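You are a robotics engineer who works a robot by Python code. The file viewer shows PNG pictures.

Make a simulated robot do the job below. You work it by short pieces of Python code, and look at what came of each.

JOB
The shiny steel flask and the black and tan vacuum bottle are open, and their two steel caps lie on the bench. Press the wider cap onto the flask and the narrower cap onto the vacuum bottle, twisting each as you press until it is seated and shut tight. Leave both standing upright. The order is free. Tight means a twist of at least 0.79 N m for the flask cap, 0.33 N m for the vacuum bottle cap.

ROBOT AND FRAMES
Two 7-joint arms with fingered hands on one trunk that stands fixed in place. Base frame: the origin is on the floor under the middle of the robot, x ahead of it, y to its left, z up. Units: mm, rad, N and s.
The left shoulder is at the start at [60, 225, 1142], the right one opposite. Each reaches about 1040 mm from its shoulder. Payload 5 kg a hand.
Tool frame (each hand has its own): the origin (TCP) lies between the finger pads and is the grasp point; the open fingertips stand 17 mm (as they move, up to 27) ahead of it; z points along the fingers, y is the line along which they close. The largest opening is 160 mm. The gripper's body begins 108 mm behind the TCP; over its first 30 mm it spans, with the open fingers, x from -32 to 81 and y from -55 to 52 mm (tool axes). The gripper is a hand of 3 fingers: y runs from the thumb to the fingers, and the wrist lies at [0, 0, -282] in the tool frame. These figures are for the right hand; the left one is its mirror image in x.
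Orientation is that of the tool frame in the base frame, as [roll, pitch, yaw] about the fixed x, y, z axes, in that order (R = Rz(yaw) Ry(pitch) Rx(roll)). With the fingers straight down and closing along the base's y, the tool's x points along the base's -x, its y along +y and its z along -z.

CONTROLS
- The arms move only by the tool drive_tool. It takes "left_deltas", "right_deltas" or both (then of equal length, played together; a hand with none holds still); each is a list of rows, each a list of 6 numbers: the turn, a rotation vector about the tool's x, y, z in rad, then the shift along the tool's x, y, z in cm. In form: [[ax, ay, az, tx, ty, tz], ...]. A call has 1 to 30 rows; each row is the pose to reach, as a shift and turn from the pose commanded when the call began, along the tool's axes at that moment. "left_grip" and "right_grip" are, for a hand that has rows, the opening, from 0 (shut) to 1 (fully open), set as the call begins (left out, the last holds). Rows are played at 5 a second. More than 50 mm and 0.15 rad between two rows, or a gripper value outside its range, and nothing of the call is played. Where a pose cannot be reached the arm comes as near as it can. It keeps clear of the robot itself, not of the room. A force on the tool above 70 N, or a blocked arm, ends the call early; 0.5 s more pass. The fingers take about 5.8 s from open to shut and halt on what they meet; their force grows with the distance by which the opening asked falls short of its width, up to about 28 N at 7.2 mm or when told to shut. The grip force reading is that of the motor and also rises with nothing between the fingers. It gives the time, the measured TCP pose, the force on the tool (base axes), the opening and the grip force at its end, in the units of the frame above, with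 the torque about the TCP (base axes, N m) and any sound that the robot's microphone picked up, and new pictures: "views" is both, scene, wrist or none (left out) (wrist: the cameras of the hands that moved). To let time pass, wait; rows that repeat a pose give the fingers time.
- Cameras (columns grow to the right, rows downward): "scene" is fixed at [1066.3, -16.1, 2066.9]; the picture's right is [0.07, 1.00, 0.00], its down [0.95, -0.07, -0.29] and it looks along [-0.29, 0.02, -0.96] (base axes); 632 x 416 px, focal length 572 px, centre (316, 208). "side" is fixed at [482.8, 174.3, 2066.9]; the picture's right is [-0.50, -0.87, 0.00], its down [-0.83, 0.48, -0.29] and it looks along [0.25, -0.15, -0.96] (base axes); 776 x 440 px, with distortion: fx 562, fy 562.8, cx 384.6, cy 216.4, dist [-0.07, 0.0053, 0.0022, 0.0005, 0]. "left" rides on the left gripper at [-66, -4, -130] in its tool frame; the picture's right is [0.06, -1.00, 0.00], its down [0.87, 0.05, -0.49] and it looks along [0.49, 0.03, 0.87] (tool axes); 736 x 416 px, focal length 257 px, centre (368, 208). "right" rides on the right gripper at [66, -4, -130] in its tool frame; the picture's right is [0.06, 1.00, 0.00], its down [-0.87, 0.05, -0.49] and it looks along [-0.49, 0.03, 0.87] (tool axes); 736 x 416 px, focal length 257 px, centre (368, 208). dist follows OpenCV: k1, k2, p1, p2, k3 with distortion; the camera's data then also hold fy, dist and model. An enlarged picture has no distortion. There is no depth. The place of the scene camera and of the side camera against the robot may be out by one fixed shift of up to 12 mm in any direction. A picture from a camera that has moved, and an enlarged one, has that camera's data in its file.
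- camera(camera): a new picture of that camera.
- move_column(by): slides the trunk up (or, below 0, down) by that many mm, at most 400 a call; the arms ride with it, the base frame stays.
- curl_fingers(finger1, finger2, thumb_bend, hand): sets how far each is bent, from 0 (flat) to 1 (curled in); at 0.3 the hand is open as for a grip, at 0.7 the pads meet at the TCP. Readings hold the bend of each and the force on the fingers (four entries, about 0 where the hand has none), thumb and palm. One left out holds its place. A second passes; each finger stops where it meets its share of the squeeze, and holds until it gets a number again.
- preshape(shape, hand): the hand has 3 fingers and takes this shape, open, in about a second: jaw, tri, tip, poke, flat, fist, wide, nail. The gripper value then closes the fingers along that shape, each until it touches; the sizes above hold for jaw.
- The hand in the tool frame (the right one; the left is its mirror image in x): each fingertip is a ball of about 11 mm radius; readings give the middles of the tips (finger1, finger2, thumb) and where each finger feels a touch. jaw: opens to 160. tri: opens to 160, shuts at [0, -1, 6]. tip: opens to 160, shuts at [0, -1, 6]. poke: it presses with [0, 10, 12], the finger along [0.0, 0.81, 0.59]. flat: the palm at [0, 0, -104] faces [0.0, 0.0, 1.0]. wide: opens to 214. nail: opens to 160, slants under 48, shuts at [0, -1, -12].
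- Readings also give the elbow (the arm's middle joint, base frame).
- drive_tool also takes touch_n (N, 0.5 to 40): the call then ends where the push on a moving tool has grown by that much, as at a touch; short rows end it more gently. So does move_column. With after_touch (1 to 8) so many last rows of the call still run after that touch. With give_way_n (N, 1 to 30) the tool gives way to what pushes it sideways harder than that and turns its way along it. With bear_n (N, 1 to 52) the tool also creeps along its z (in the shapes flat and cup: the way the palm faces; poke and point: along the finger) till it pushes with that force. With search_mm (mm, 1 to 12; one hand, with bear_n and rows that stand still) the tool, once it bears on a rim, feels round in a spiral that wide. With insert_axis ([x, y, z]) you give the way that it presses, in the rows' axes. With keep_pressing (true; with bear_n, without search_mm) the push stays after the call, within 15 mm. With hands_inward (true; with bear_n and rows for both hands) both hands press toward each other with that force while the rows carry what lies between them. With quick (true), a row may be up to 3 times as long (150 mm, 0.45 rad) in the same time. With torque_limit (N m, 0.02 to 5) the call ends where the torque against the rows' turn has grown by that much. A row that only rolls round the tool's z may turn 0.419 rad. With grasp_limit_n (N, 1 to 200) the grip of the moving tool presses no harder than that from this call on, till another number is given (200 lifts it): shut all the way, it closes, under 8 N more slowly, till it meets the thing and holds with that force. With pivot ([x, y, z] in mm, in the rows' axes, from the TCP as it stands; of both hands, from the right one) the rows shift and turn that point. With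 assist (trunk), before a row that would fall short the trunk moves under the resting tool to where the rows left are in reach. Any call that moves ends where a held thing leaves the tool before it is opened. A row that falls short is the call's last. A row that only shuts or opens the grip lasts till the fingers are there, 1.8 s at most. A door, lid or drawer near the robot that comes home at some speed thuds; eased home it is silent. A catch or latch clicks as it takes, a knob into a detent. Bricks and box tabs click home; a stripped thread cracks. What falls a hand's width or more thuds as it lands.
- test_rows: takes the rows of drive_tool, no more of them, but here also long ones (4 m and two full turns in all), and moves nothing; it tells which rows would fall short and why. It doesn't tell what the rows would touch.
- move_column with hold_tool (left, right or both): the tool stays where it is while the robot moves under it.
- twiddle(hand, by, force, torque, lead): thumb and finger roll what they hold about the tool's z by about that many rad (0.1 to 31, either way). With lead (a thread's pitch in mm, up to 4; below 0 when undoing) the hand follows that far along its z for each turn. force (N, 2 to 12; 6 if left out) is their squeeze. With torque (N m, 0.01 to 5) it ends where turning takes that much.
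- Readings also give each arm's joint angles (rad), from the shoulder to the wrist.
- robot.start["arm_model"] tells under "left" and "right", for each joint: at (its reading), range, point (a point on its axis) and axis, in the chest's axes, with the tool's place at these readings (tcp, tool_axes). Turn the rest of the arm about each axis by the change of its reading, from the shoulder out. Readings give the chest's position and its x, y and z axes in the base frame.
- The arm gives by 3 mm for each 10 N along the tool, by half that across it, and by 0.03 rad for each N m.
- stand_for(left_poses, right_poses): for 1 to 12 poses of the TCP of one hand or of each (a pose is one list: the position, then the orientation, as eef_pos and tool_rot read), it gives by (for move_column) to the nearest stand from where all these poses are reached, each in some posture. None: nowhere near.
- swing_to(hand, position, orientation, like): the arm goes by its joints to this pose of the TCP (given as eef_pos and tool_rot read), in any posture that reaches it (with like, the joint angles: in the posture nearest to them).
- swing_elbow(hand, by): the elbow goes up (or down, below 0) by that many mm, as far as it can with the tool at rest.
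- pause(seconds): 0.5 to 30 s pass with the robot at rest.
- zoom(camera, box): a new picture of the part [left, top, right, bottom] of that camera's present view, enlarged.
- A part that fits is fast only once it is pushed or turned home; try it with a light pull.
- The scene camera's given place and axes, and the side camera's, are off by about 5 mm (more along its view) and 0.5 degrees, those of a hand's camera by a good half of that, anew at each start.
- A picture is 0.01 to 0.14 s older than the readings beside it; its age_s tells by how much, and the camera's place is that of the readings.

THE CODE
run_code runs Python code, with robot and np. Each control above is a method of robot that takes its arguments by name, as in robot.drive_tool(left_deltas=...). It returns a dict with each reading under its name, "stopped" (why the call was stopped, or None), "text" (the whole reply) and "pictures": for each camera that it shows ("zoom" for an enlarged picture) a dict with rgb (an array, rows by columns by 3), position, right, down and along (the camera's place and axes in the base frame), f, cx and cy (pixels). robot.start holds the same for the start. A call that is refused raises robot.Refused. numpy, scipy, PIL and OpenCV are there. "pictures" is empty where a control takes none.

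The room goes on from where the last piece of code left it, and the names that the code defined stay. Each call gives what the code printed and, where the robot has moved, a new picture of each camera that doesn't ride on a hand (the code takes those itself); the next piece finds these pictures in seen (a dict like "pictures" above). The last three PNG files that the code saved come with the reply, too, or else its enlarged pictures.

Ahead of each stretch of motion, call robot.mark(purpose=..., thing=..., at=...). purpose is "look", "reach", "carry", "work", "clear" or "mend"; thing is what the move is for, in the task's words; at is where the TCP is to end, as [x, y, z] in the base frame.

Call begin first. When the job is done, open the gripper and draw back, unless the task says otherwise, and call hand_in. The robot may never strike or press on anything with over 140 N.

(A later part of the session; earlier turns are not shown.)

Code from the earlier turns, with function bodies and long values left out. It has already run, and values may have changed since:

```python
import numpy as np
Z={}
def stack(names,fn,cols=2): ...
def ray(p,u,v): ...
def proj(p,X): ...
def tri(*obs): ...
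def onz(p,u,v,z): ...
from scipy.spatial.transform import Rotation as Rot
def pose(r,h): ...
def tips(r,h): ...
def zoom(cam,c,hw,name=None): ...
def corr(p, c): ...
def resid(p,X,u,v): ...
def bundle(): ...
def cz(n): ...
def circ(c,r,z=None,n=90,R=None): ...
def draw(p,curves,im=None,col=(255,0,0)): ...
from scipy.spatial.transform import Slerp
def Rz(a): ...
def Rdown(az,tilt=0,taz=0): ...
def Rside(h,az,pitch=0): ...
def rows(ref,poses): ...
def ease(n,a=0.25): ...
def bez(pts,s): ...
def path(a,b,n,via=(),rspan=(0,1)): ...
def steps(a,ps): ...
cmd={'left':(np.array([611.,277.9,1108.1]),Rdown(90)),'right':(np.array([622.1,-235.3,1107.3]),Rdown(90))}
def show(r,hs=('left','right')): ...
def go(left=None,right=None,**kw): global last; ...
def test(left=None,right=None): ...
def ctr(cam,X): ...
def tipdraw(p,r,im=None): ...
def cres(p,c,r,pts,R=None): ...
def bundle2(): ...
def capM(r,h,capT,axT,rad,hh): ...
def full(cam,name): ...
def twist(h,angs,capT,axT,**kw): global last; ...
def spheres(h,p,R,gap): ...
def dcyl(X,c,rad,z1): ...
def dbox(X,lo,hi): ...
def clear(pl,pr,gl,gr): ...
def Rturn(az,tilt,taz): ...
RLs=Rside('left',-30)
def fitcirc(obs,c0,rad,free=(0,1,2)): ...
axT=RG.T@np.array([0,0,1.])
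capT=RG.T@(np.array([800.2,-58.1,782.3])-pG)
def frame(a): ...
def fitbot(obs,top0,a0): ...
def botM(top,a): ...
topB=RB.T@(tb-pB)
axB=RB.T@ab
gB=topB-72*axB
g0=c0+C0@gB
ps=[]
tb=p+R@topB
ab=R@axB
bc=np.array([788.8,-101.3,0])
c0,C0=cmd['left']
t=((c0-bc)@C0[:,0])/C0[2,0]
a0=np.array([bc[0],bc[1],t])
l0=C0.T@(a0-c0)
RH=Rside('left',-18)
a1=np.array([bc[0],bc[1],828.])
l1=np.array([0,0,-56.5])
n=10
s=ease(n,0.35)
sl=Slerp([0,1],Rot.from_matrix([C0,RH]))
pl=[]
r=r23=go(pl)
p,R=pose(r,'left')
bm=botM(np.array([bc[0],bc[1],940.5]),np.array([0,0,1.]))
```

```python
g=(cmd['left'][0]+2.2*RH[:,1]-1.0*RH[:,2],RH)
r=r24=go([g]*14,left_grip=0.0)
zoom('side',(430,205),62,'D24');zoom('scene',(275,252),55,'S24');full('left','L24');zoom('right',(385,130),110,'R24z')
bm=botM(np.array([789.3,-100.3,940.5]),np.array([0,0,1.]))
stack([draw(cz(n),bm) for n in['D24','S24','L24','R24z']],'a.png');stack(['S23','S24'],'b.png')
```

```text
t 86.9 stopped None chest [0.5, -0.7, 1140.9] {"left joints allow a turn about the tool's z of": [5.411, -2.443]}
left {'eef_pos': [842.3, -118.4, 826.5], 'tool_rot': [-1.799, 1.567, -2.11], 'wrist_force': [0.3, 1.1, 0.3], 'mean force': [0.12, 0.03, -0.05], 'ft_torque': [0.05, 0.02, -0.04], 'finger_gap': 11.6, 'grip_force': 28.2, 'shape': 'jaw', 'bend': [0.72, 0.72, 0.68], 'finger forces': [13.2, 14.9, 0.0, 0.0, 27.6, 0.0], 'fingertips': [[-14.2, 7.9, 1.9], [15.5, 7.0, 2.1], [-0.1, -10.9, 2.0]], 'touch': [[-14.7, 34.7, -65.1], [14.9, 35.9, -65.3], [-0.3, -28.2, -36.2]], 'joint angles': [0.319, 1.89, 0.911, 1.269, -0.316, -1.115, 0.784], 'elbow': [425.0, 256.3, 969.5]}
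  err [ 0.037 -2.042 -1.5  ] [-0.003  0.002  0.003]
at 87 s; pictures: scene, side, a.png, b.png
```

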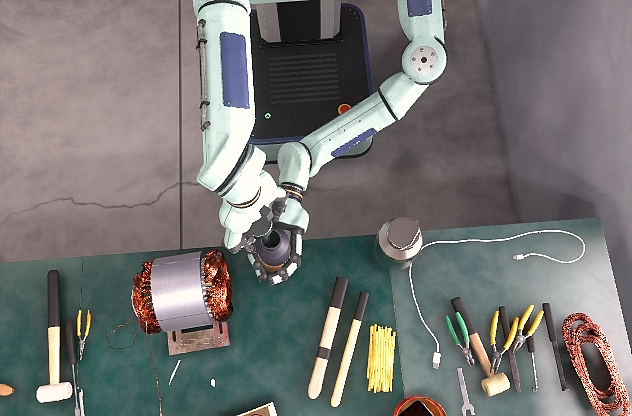

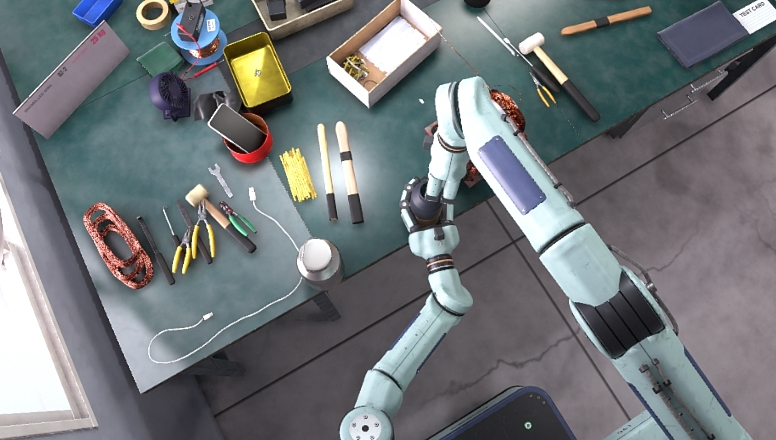

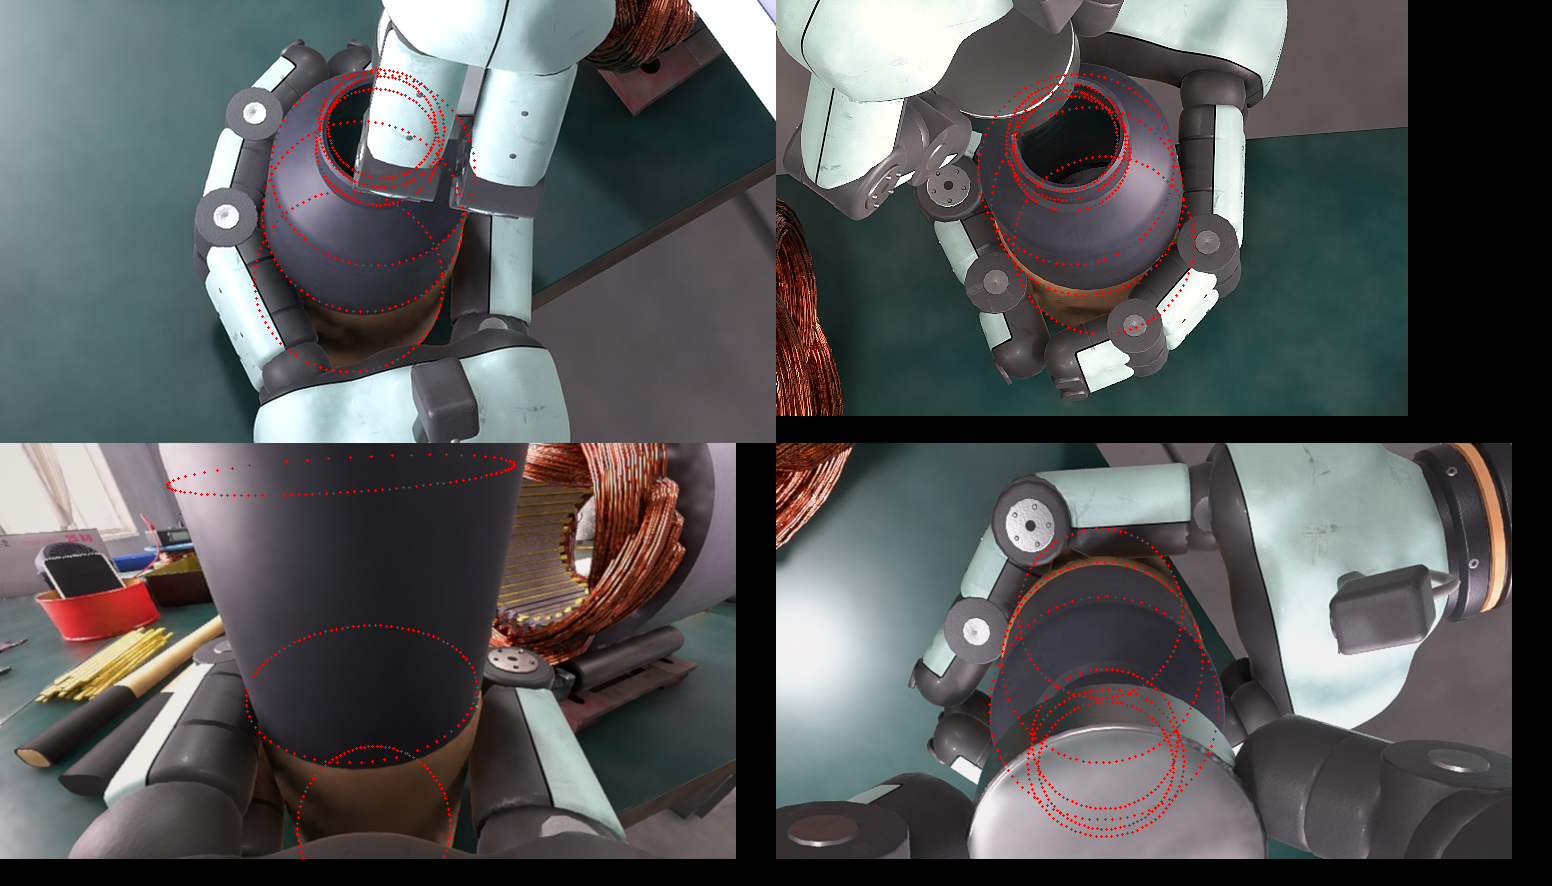

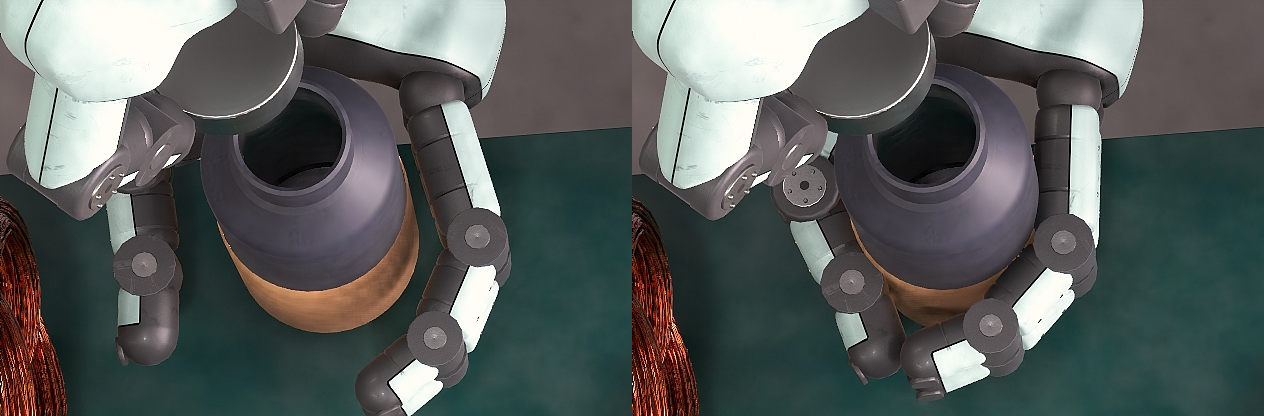

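```python
zoom('scene',(268,234),30,'S24z');zoom('side',(428,192),36,'D24z');zoom('right',(378,170),100,'R24o')
cm=capM(r24,'right',capT,axT,25.5,20.8)
nk=fitcirc([('S24',[(245,140),(347,136),(294,186)])],[789,-100,940.5],18.3,free=(0,1))
cc=fitcirc([('S24',[(228,117),(299,45),(278,98)])],[778,-114,1031.2],25.3,free=(0,1))
bm=botM(nk,np.array([0,0,1.]))[:4]
stack([draw(cz(n),cm,draw(cz(n),bm),(0,255,0)) for n in['S24z','D24z','R24o']],'a.png')
```

```text
cap top [ 778.017 -114.557 1031.092] bottom [ 778.081 -114.583 1010.293] axis [-0.003  0.001  1.   ]
fit [787.738 -97.816 940.5  ] 0.21971615192411015
fit [ 777.97  -113.431 1031.2  ] 0.6832003753688384
at 87 s; pictures: a.png
```

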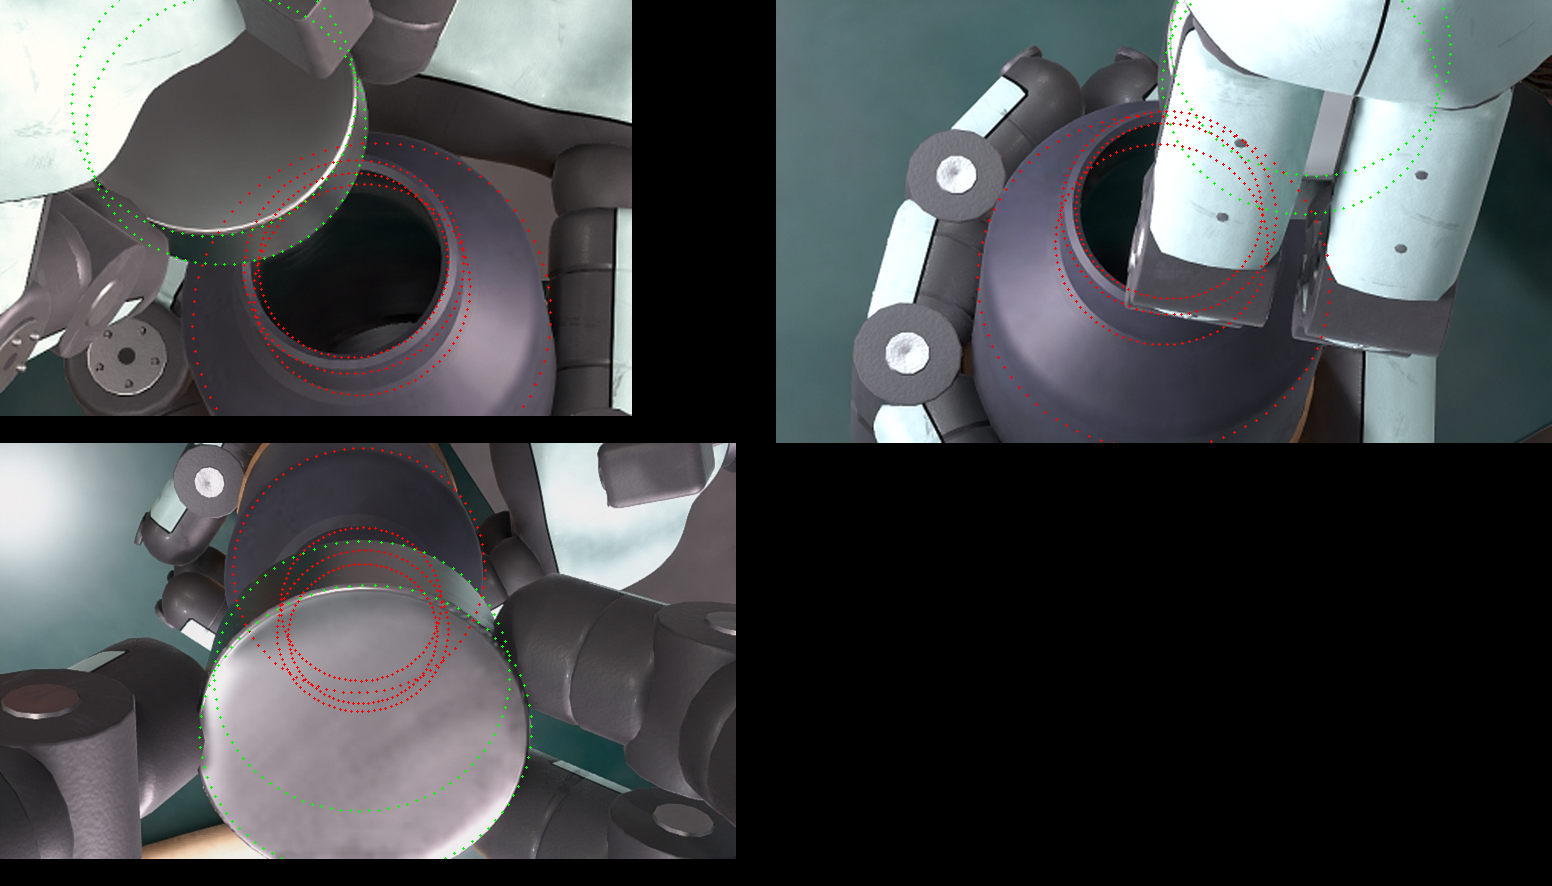

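```python
pm,Rm=pose(r24,'right')
R2=Rz(-3)@cmd['right'][1]
Ract=Rz(-3)@Rm
p2=np.array([787.8,-98.5,940.5+6+20.8])-Ract@capT-(pm-cmd['right'][0])*[0.6,1,0]
pr=path(cmd['right'],(p2,R2),7,via=[(p2[0],p2[1],1000)])
robot.mark(purpose='carry',thing='narrower cap',at=[789,-100,947])
r=r25=go(right=pr)
cm=capM(r,'right',capT,axT,25.5,20.8)
zoom('scene',(270,238),30,'S25z');zoom('side',(428,192),36,'D25z');zoom('right',(378,170),100,'R25o')
stack([draw(cz(n),cm,draw(cz(n),bm),(0,255,0)) for n in['S25z','D25z','R25o']]+[Z['S25z']['rgb']],'a.png')
def twrows(angs,capT,axT,dz=0):
    rw=[]
    for a in angs:
        rv=-axT*a;Rm=Rot.from_rotvec(rv).as_matrix()
        rw.append([float(v) for v in np.r_[rv,(capT-Rm@capT-dz*axT)/10]])
    return rw
print(robot.test_rows(right_deltas=twrows(np.arange(0,30)*0.2,capT,axT,20))['text'])
```

```text
t 88.7 stopped None chest [0.6, -0.6, 1140.9] {"right joints allow a turn about the tool's z of": [6.283, -0.175]}
right {'eef_pos': [790.1, -99.0, 964.4], 'tool_rot': [-3.139, 0.033, -2.322], 'wrist_force': [-0.4, -0.4, -0.4], 'ft_torque': [-0.02, -0.03, 0.01], 'finger_gap': 42.5, 'grip_force': 27.9, 'shape': 'jaw', 'bend': [0.6, 0.6, 0.59], 'finger forces': [12.1, 13.8, 0.0, 0.1, 25.8, 0.0], 'fingertips': [[15.3, 30.8, 6.2], [-15.1, 30.8, 6.5], [-0.1, -33.6, 4.2]], 'touch': [[11.8, 24.7, 6.2], [-12.1, 23.7, 5.7], [0.9, -23.9, 4.1]], 'joint angles': [-0.419, 1.269, -0.787, 0.661, -0.065, 1.63, -2.855], 'elbow': [429.7, -129.0, 1275.1]}
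  err [ 1.685  1.034 -0.908] [-0.004 -0.002 -0.001]
cap top [788.405 -97.263 966.39 ] bottom [788.468 -97.323 945.59 ] axis [-0.003  0.003  1.   ]
every row is in reach
right fingertips at the last pose, as now bent (base frame): [[756.0, -105.0, 938.0], [764.0, -76.0, 939.0], [822.0, -108.0, 941.0]]
at 89 s; pictures: scene, side, a.png
```

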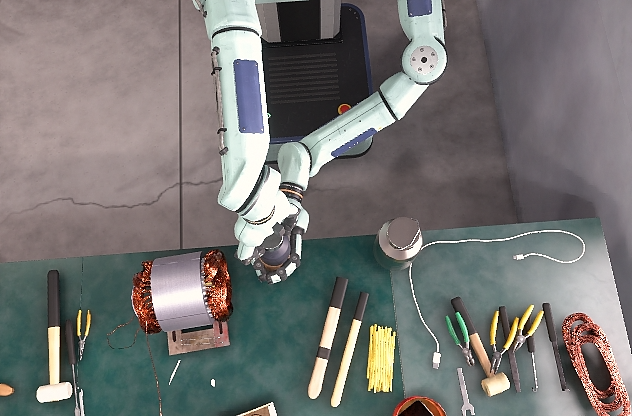

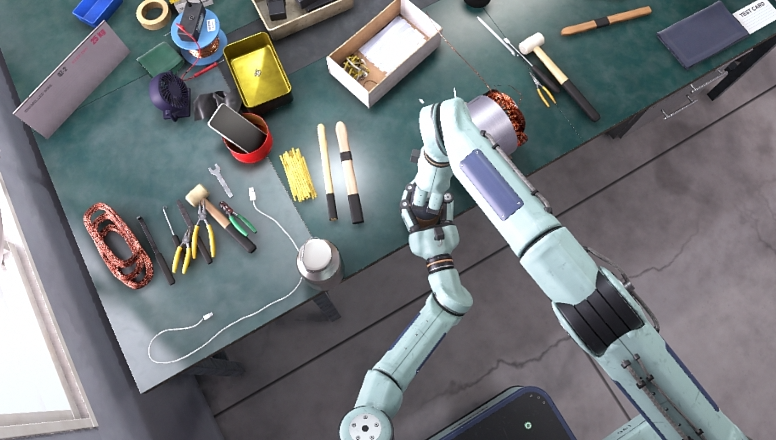

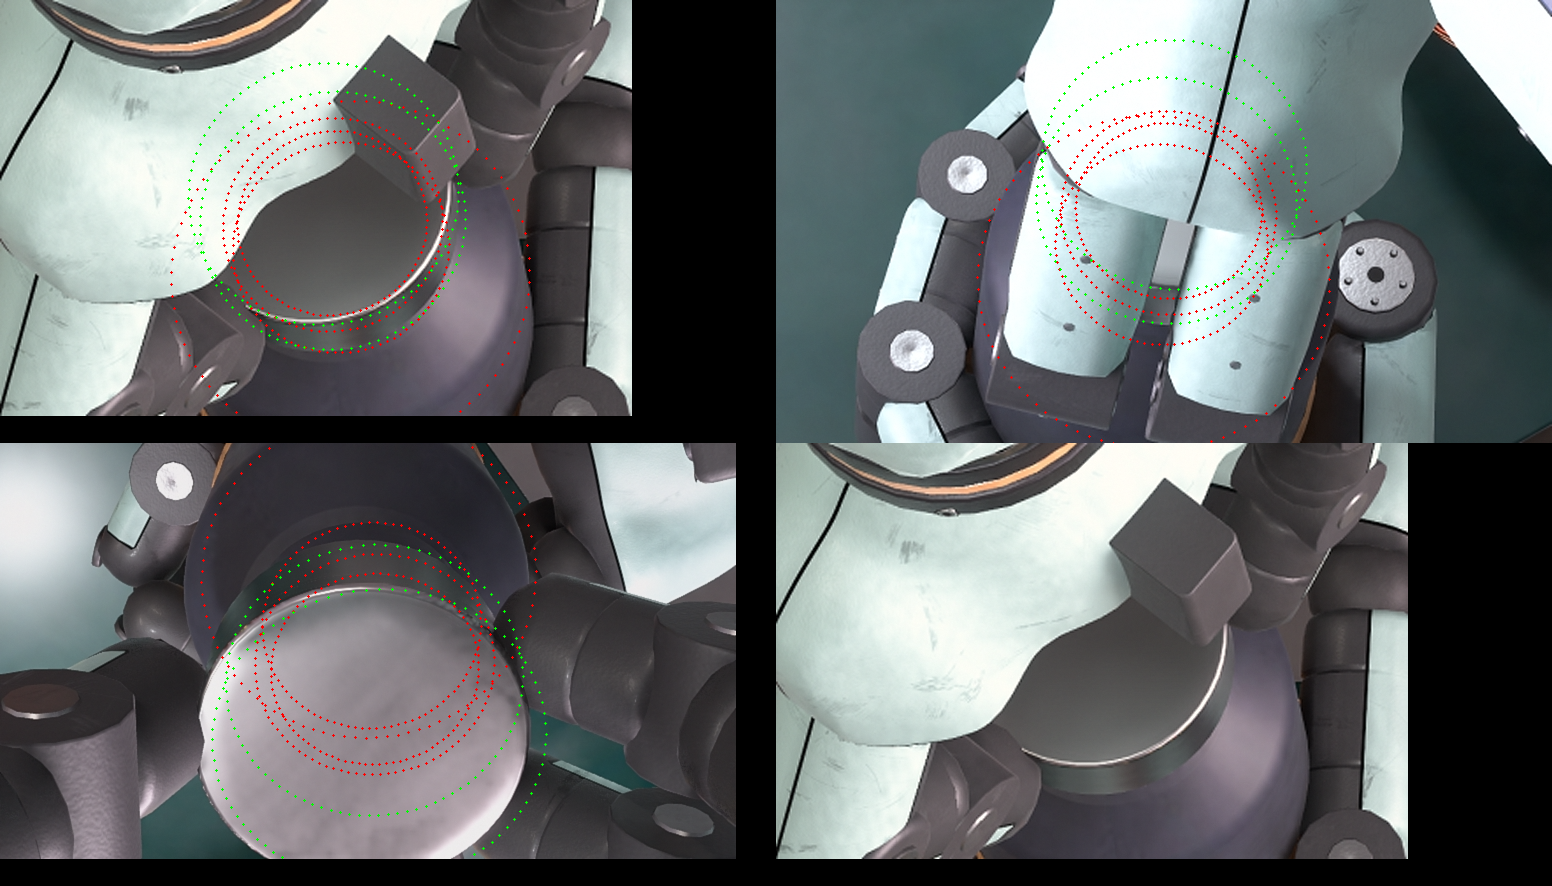

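```python
p0,R0=cmd['right']
ps=[(p0+[-0.3,0,-d],R0) for d in (2,5,8,11,13,15,17,19,21,23,25)]
r=r26=go(right=ps,touch_n=4)
show(r,['left'])
cm=capM(r,'right',capT,axT,25.5,20.8)
zoom('scene',(270,238),30,'S26z');zoom('right',(378,170),100,'R26o');full('left','L26')
stack([draw(cz(n),cm,draw(cz(n),bm),(0,255,0)) for n in['S26z','R26o','L26']],'a.png')
```

```text
t 90.0 stopped stopped in row 4 (right hand): the force on the tool changed by as much as was asked; the commanded pose now lies on the row's line, as far along as the tool got chest [0.4, -0.6, 1140.9] {"right joints allow a turn about the tool's z of": [6.283, -0.175], 'stopped in row 4 (right hand)': "the force on the tool changed by as much as was asked; the commanded pose now lies on the row's line, as far along as the tool got"}
right {'eef_pos': [789.6, -99.6, 959.9], 'tool_rot': [-3.139, 0.033, -2.322], 'wrist_force': [0.1, 1.3, 1.5], 'ft_torque': [0.01, 0.07, -0.04], 'finger_gap': 42.6, 'grip_force': 28.3, 'shape': 'jaw', 'bend': [0.6, 0.6, 0.59], 'finger forces': [13.0, 14.1, 0.1, 0.0, 26.7, 0.0], 'fingertips': [[15.3, 30.0, 6.3], [-15.0, 30.2, 5.6], [-0.1, -33.6, 4.2]], 'touch': [[11.9, 23.6, 6.3], [-12.2, 23.0, 6.2], [-0.2, -24.2, 4.5]], 'joint angles': [-0.415, 1.272, -0.78, 0.661, -0.065, 1.623, -2.852], 'elbow': [431.3, -131.5, 1271.1]}
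  err [0. 0. 0.] [0. 0. 0.]
t 90.0 stopped stopped in row 4 (right hand): the force on the tool changed by as much as was asked; the commanded pose now lies on the row's line, as far along as the tool got chest [0.4, -0.6, 1140.9] {"right joints allow a turn about the tool's z of": [6.283, -0.175], 'stopped in row 4 (right hand)': "the force on the tool changed by as much as was asked; the commanded pose now lies on the row's line, as far along as the tool got"}
left {'eef_pos': [842.1, -118.4, 826.4], 'tool_rot': [-2.0, 1.567, -2.312], 'wrist_force': [0.8, -0.3, 0.3], 'ft_torque': [0.07, 0.06, -0.03], 'finger_gap': 11.1, 'grip_force': 28.4, 'shape': 'jaw', 'bend': [0.73, 0.72, 0.68], 'finger forces': [17.1, 20.2, 0.0, 0.0, 36.9, 0.0], 'fingertips': [[-15.3, 5.5, 1.2], [14.5, 6.1, 1.8], [0.3, -10.4, 1.0]], 'touch': [[-15.4, 35.4, -65.6], [14.9, 35.2, -65.0], [0.3, -27.7, -36.5]], 'joint angles': [0.319, 1.89, 0.911, 1.271, -0.314, -1.115, 0.782], 'elbow': [427.3, 257.8, 972.6]}
  err [-0.163 -2.042 -1.6  ] [-0.003  0.003  0.002]
cap top [787.905 -97.863 961.89 ] bottom [787.968 -97.923 941.09 ] axis [-0.003  0.003  1.   ]
at 90 s; pictures: scene, side, a.png
```

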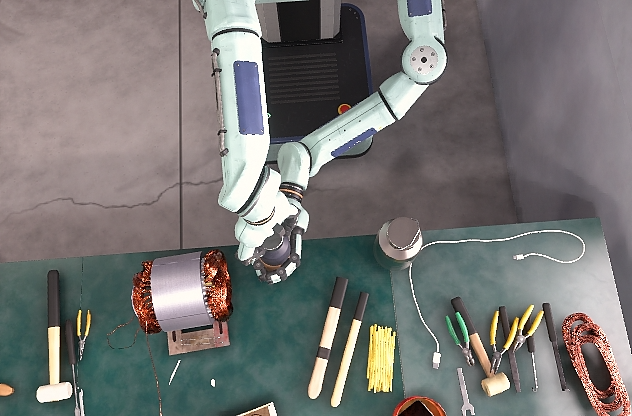

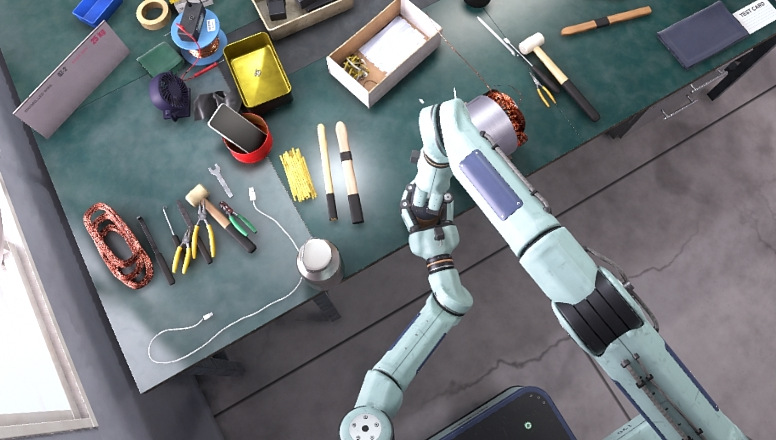

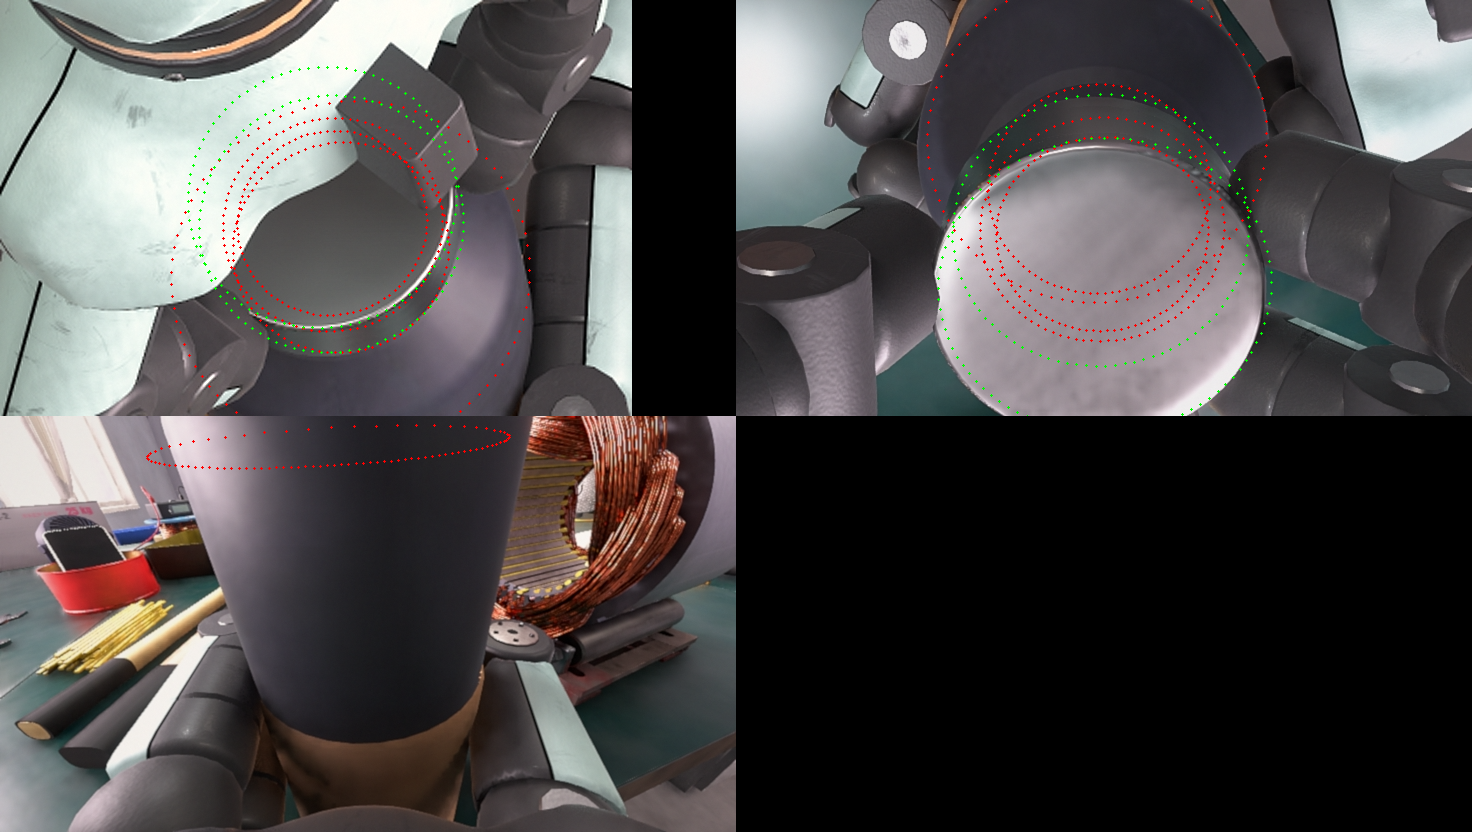

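```python
p0,R0=cmd['right']
ps=[(p0+[-1.5,-0.3,0.8],R0),(p0+[-2.1,-0.4,0.3],R0)]+[(p0+[-2.1,-0.4,-d],R0) for d in (1,3,5,7.5,10,12,14,16,18,20)]
r=r27=go(right=ps,touch_n=5)
show(r,['left'])
cm=capM(r,'right',capT,axT,25.5,20.8)
bm=botM(np.array([786.2,-98.3,940.5]),np.array([0,0,1.]))[:4]
zoom('scene',(270,238),30,'S27z');zoom('right',(378,170),100,'R27o');full('left','L27')
stack([draw(cz(n),cm,draw(cz(n),bm),(0,255,0)) for n in['S27z','R27o','L27']],'a.png')
```

```text
t 93.1 stopped stopped in row 12 (right hand): the force on the tool changed by as much as was asked; the commanded pose now lies on the row's line, as far along as the tool got chest [0.4, -0.6, 1140.9] {"right joints allow a turn about the tool's z of": [6.283, -0.175], 'stopped in row 12 (right hand)': "the force on the tool changed by as much as was asked; the commanded pose now lies on the row's line, as far along as the tool got"}
right {'eef_pos': [787.8, -99.7, 945.4], 'tool_rot': [-3.139, 0.033, -2.322], 'wrist_force': [-0.1, -0.4, 0.9], 'ft_torque': [0.05, 0.04, 0.02], 'finger_gap': 42.6, 'grip_force': 28.1, 'shape': 'jaw', 'bend': [0.6, 0.6, 0.59], 'finger forces': [12.6, 14.3, 0.0, 0.0, 26.9, 0.0], 'fingertips': [[14.5, 30.9, 6.4], [-15.0, 30.2, 5.6], [-0.1, -33.6, 4.2]], 'touch': [[12.0, 23.6, 5.9], [-11.7, 23.1, 5.6], [0.1, -23.7, 4.3]], 'joint angles': [-0.417, 1.274, -0.766, 0.7, -0.051, 1.571, -2.836], 'elbow': [427.3, -127.9, 1270.9]}
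  err [0. 0. 0.] [0. 0. 0.]
t 93.1 stopped stopped in row 12 (right hand): the force on the tool changed by as much as was asked; the commanded pose now lies on the row's line, as far along as the tool got chest [0.4, -0.6, 1140.9] {"right joints allow a turn about the tool's z of": [6.283, -0.175], 'stopped in row 12 (right hand)': "the force on the tool changed by as much as was asked; the commanded pose now lies on the row's line, as far along as the tool got"}
left {'eef_pos': [842.2, -118.3, 826.3], 'tool_rot': [-2.045, 1.565, -2.357], 'wrist_force': [-0.2, -0.4, -0.4], 'ft_torque': [0.02, 0.07, -0.02], 'finger_gap': 11.0, 'grip_force': 27.7, 'shape': 'jaw', 'bend': [0.73, 0.72, 0.68], 'finger forces': [17.6, 19.7, 0.0, 0.0, 37.1, 0.0], 'fingertips': [[-15.3, 5.5, 1.2], [14.9, 7.1, 1.2], [0.3, -10.4, 1.0]], 'touch': [[-15.3, 35.0, -65.1], [15.2, 34.7, -64.8], [-0.8, -27.8, -36.3]], 'joint angles': [0.319, 1.89, 0.911, 1.271, -0.314, -1.115, 0.782], 'elbow': [427.3, 257.8, 972.6]}
  err [-0.063 -1.942 -1.7  ] [-0.004  0.004  0.002]
cap top [786.105 -97.963 947.39 ] bottom [786.168 -98.023 926.59 ] axis [-0.003  0.003  1.   ]
at 93 s; pictures: scene, side, a.png
```

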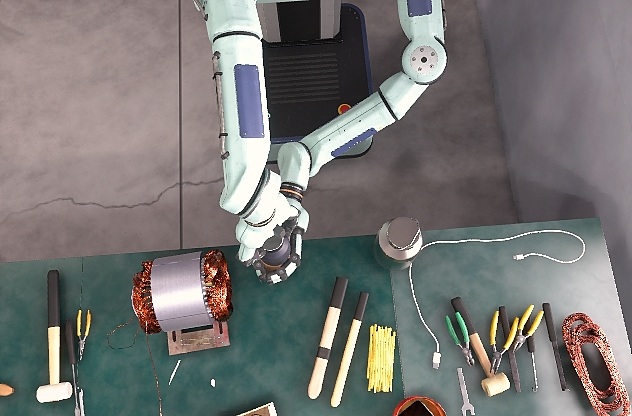

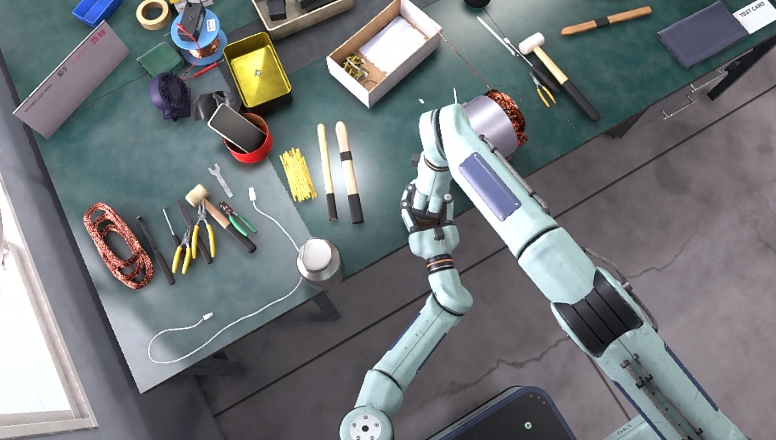

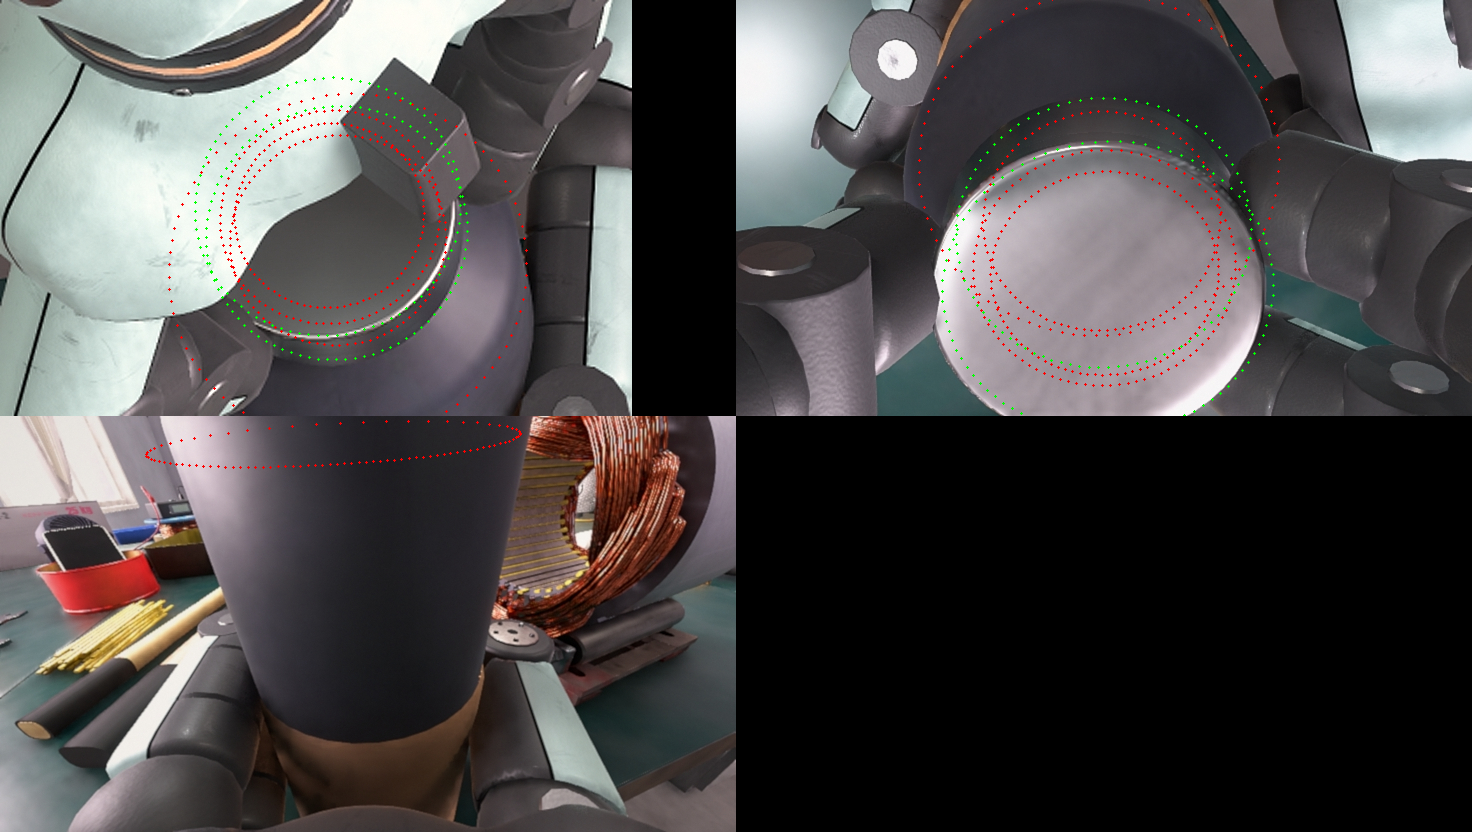

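```python
robot.mark(purpose='work',thing='narrower cap',at=[786,-98,942])
angs=np.cumsum([0,0.02,0.08]+[0.135]*27)
r=r28=twist('right',angs,capT,axT,bear_n=10,torque_limit=0.22,keep_pressing=True)
cm=capM(r,'right',capT,axT,25.5,20.8)
zoom('scene',(270,238),30,'S28z');zoom('right',(378,170),100,'R28o');full('left','L28');zoom('side',(428,192),36,'D28z')
stack([draw(cz(n),cm,draw(cz(n),bm),(0,255,0)) for n in['S28z','R28o','L28','D28z']],'a.png')
```

```text
t 99.6 stopped None chest [-0.5, 0.2, 1140.7] {"right joints allow a turn about the tool's z of": [2.443, -4.014]}
left {'eef_pos': [841.7, -117.2, 828.2], 'tool_rot': [-1.578, 1.565, -1.888], 'wrist_force': [-2.0, 0.8, 0.3], 'ft_torque': [0.0, 0.04, -0.05], 'finger_gap': 10.7, 'grip_force': 27.8, 'shape': 'jaw', 'bend': [0.73, 0.72, 0.68], 'finger forces': [17.5, 20.3, 0.1, 0.0, 36.6, 0.1], 'fingertips': [[-15.3, 5.5, 1.2], [14.9, 7.0, 3.3], [0.3, -10.4, 1.0]], 'touch': [[-15.2, 34.9, -64.7], [15.5, 35.1, -65.0], [0.4, -28.2, -35.9]], 'joint angles': [0.323, 1.89, 0.911, 1.271, -0.319, -1.115, 0.787], 'elbow': [423.9, 258.0, 971.5]}
  err [-0.563 -0.842  0.2  ] [-0.006  0.002  0.004]
right {'eef_pos': [786.3, -97.1, 942.4], 'tool_rot': [3.133, 0.027, 0.22], 'wrist_force': [1.2, -1.5, 9.6], 'still pressing with': 10, 'ft_torque': [-0.06, 0.03, 0.05], 'finger_gap': 43.2, 'grip_force': 27.6, 'shape': 'jaw', 'bend': [0.6, 0.6, 0.59], 'finger forces': [15.1, 14.4, 0.1, 0.0, 27.0, 0.1], 'fingertips': [[14.5, 30.9, 6.4], [-15.5, 30.1, 6.3], [-0.8, -32.2, 4.1]], 'touch': [[11.2, 24.7, 6.2], [-11.7, 24.1, 6.2], [-0.3, -24.0, 3.8]], 'joint angles': [-0.438, 1.466, -1.326, 0.517, 0.342, 1.88, 0.705], 'elbow': [438.5, -107.2, 1217.0]}
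  err [0. 0. 0.] [0. 0. 0.]
cap top [786.704 -99.471 944.416] bottom [786.857 -99.586 923.617] axis [-0.007  0.006  1.   ]
at 100 s; pictures: scene, side, a.png
```

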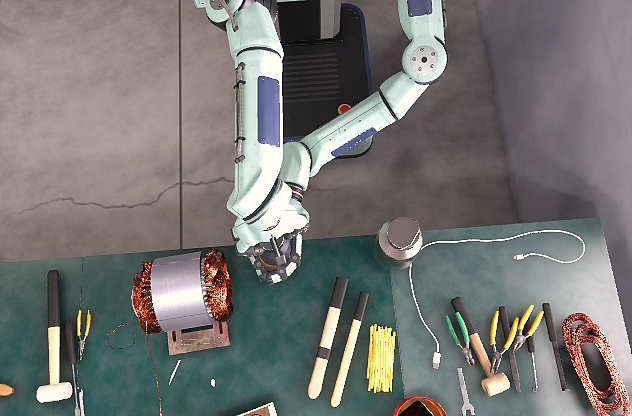

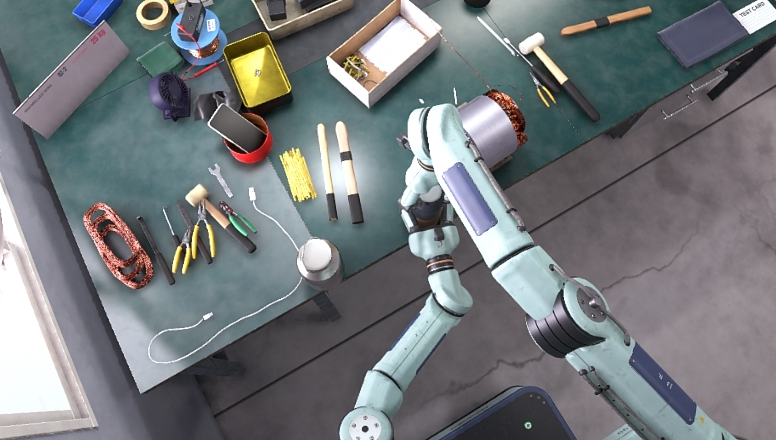

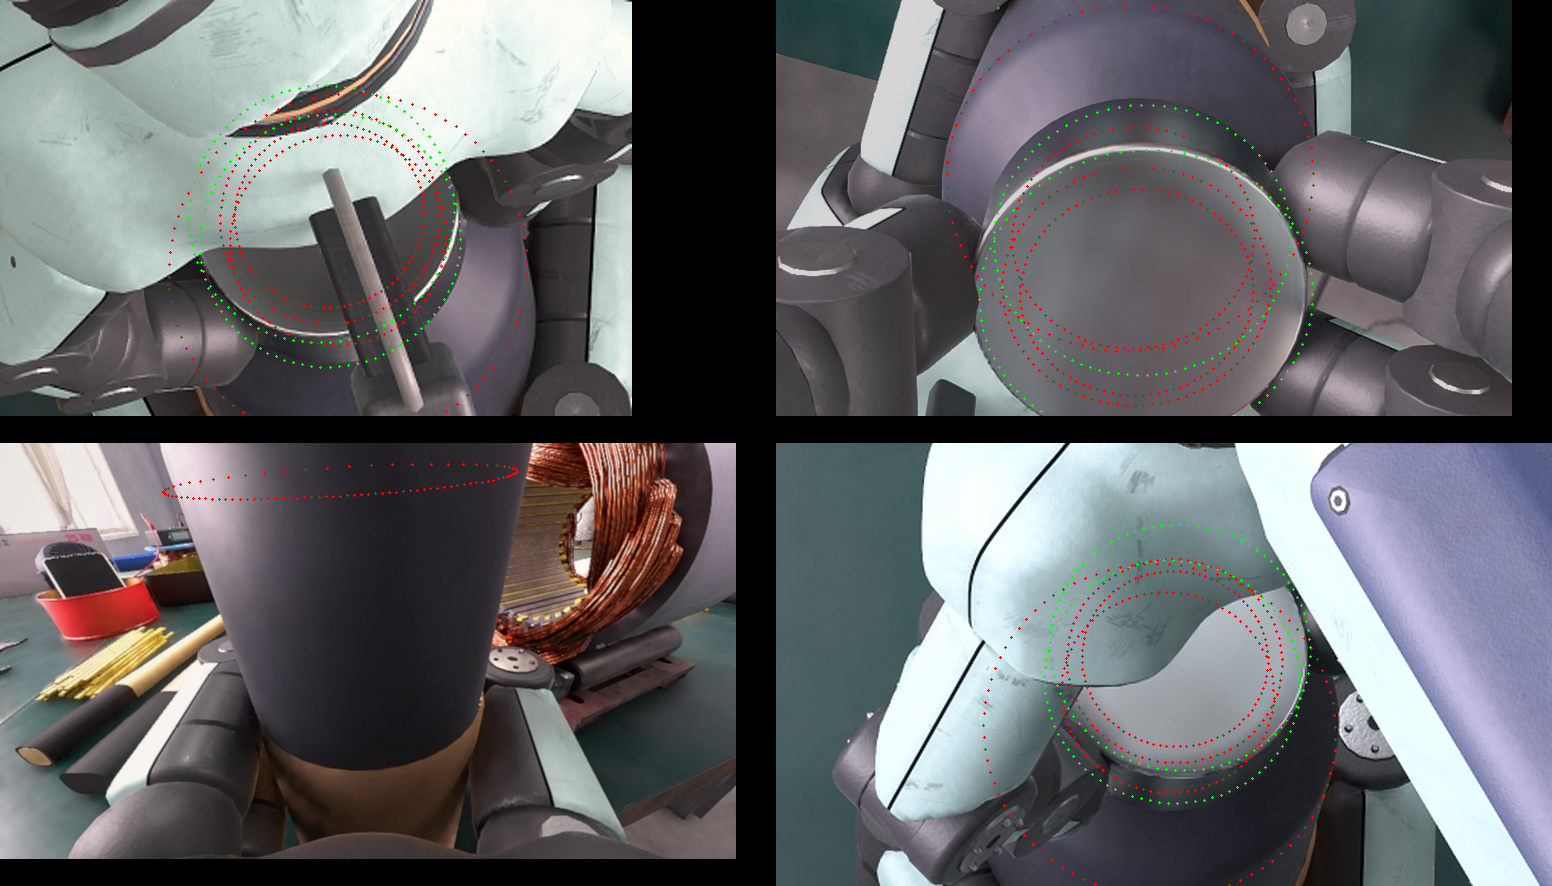

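```python
angs=np.cumsum([0.04]+[0.078]*29)
r=r29=twist('right',angs,capT,axT,bear_n=10,torque_limit=0.25,keep_pressing=True)
cm=capM(r,'right',capT,axT,25.5,20.8)
zoom('scene',(270,238),30,'S29z');zoom('right',(378,170),100,'R29o');full('left','L29');zoom('side',(428,192),36,'D29z')
stack([draw(cz(n),cm,draw(cz(n),bm),(0,255,0)) for n in['S29z','R29o','L29','D29z']],'a.png')
```

```text
t 106.5 stopped stopped in row 30 (right hand): the torque grew by the amount asked; the commanded pose is now the measured one chest [-0.1, 0.2, 1140.6] {"right joints allow a turn about the tool's z of": [0.175, -6.283], 'stopped in row 30 (right hand)': 'the torque grew by the amount asked; the commanded pose is now the measured one'}
left {'eef_pos': [842.2, -117.9, 826.9], 'tool_rot': [-1.699, 1.564, -2.021], 'wrist_force': [0.0, 0.5, 0.4], 'ft_torque': [-0.01, 0.06, -0.14], 'finger_gap': 10.7, 'grip_force': 27.8, 'shape': 'jaw', 'bend': [0.73, 0.72, 0.68], 'finger forces': [16.5, 20.0, 0.0, 0.0, 36.1, 0.0], 'fingertips': [[-15.3, 5.5, 1.2], [14.9, 7.0, 3.3], [0.3, -10.4, 1.0]], 'touch': [[-15.2, 35.0, -66.0], [15.5, 34.9, -65.1], [0.2, -28.6, -35.8]], 'joint angles': [0.323, 1.885, 0.906, 1.272, -0.326, -1.105, 0.791], 'elbow': [425.4, 261.0, 971.1]}
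  err [-0.063 -1.542 -1.1  ] [-0.006  0.003 -0.008]
right {'eef_pos': [787.7, -99.5, 941.6], 'tool_rot': [-3.141, 0.036, -2.066], 'wrist_force': [0.0, -0.8, 1.4], 'ft_torque': [0.04, 0.06, 0.15], 'finger_gap': 42.8, 'grip_force': 28.0, 'shape': 'jaw', 'bend': [0.6, 0.6, 0.59], 'finger forces': [14.9, 12.6, 0.0, 0.0, 26.7, 0.1], 'fingertips': [[14.5, 30.9, 6.4], [-15.5, 30.1, 6.3], [-0.8, -32.2, 4.1]], 'touch': [[11.4, 23.4, 6.1], [-11.7, 24.3, 6.1], [-0.1, -24.2, 3.6]], 'joint angles': [-0.513, 1.522, -1.585, 0.695, 0.648, 1.868, 2.854], 'elbow': [429.2, -76.7, 1215.2]}
  err [0. 0. 0.] [0. 0. 0.]
cap top [785.621 -98.257 943.595] bottom [785.69  -98.223 922.795] axis [-0.003 -0.002  1.   ]
at 106 s; pictures: scene, side, a.png
```

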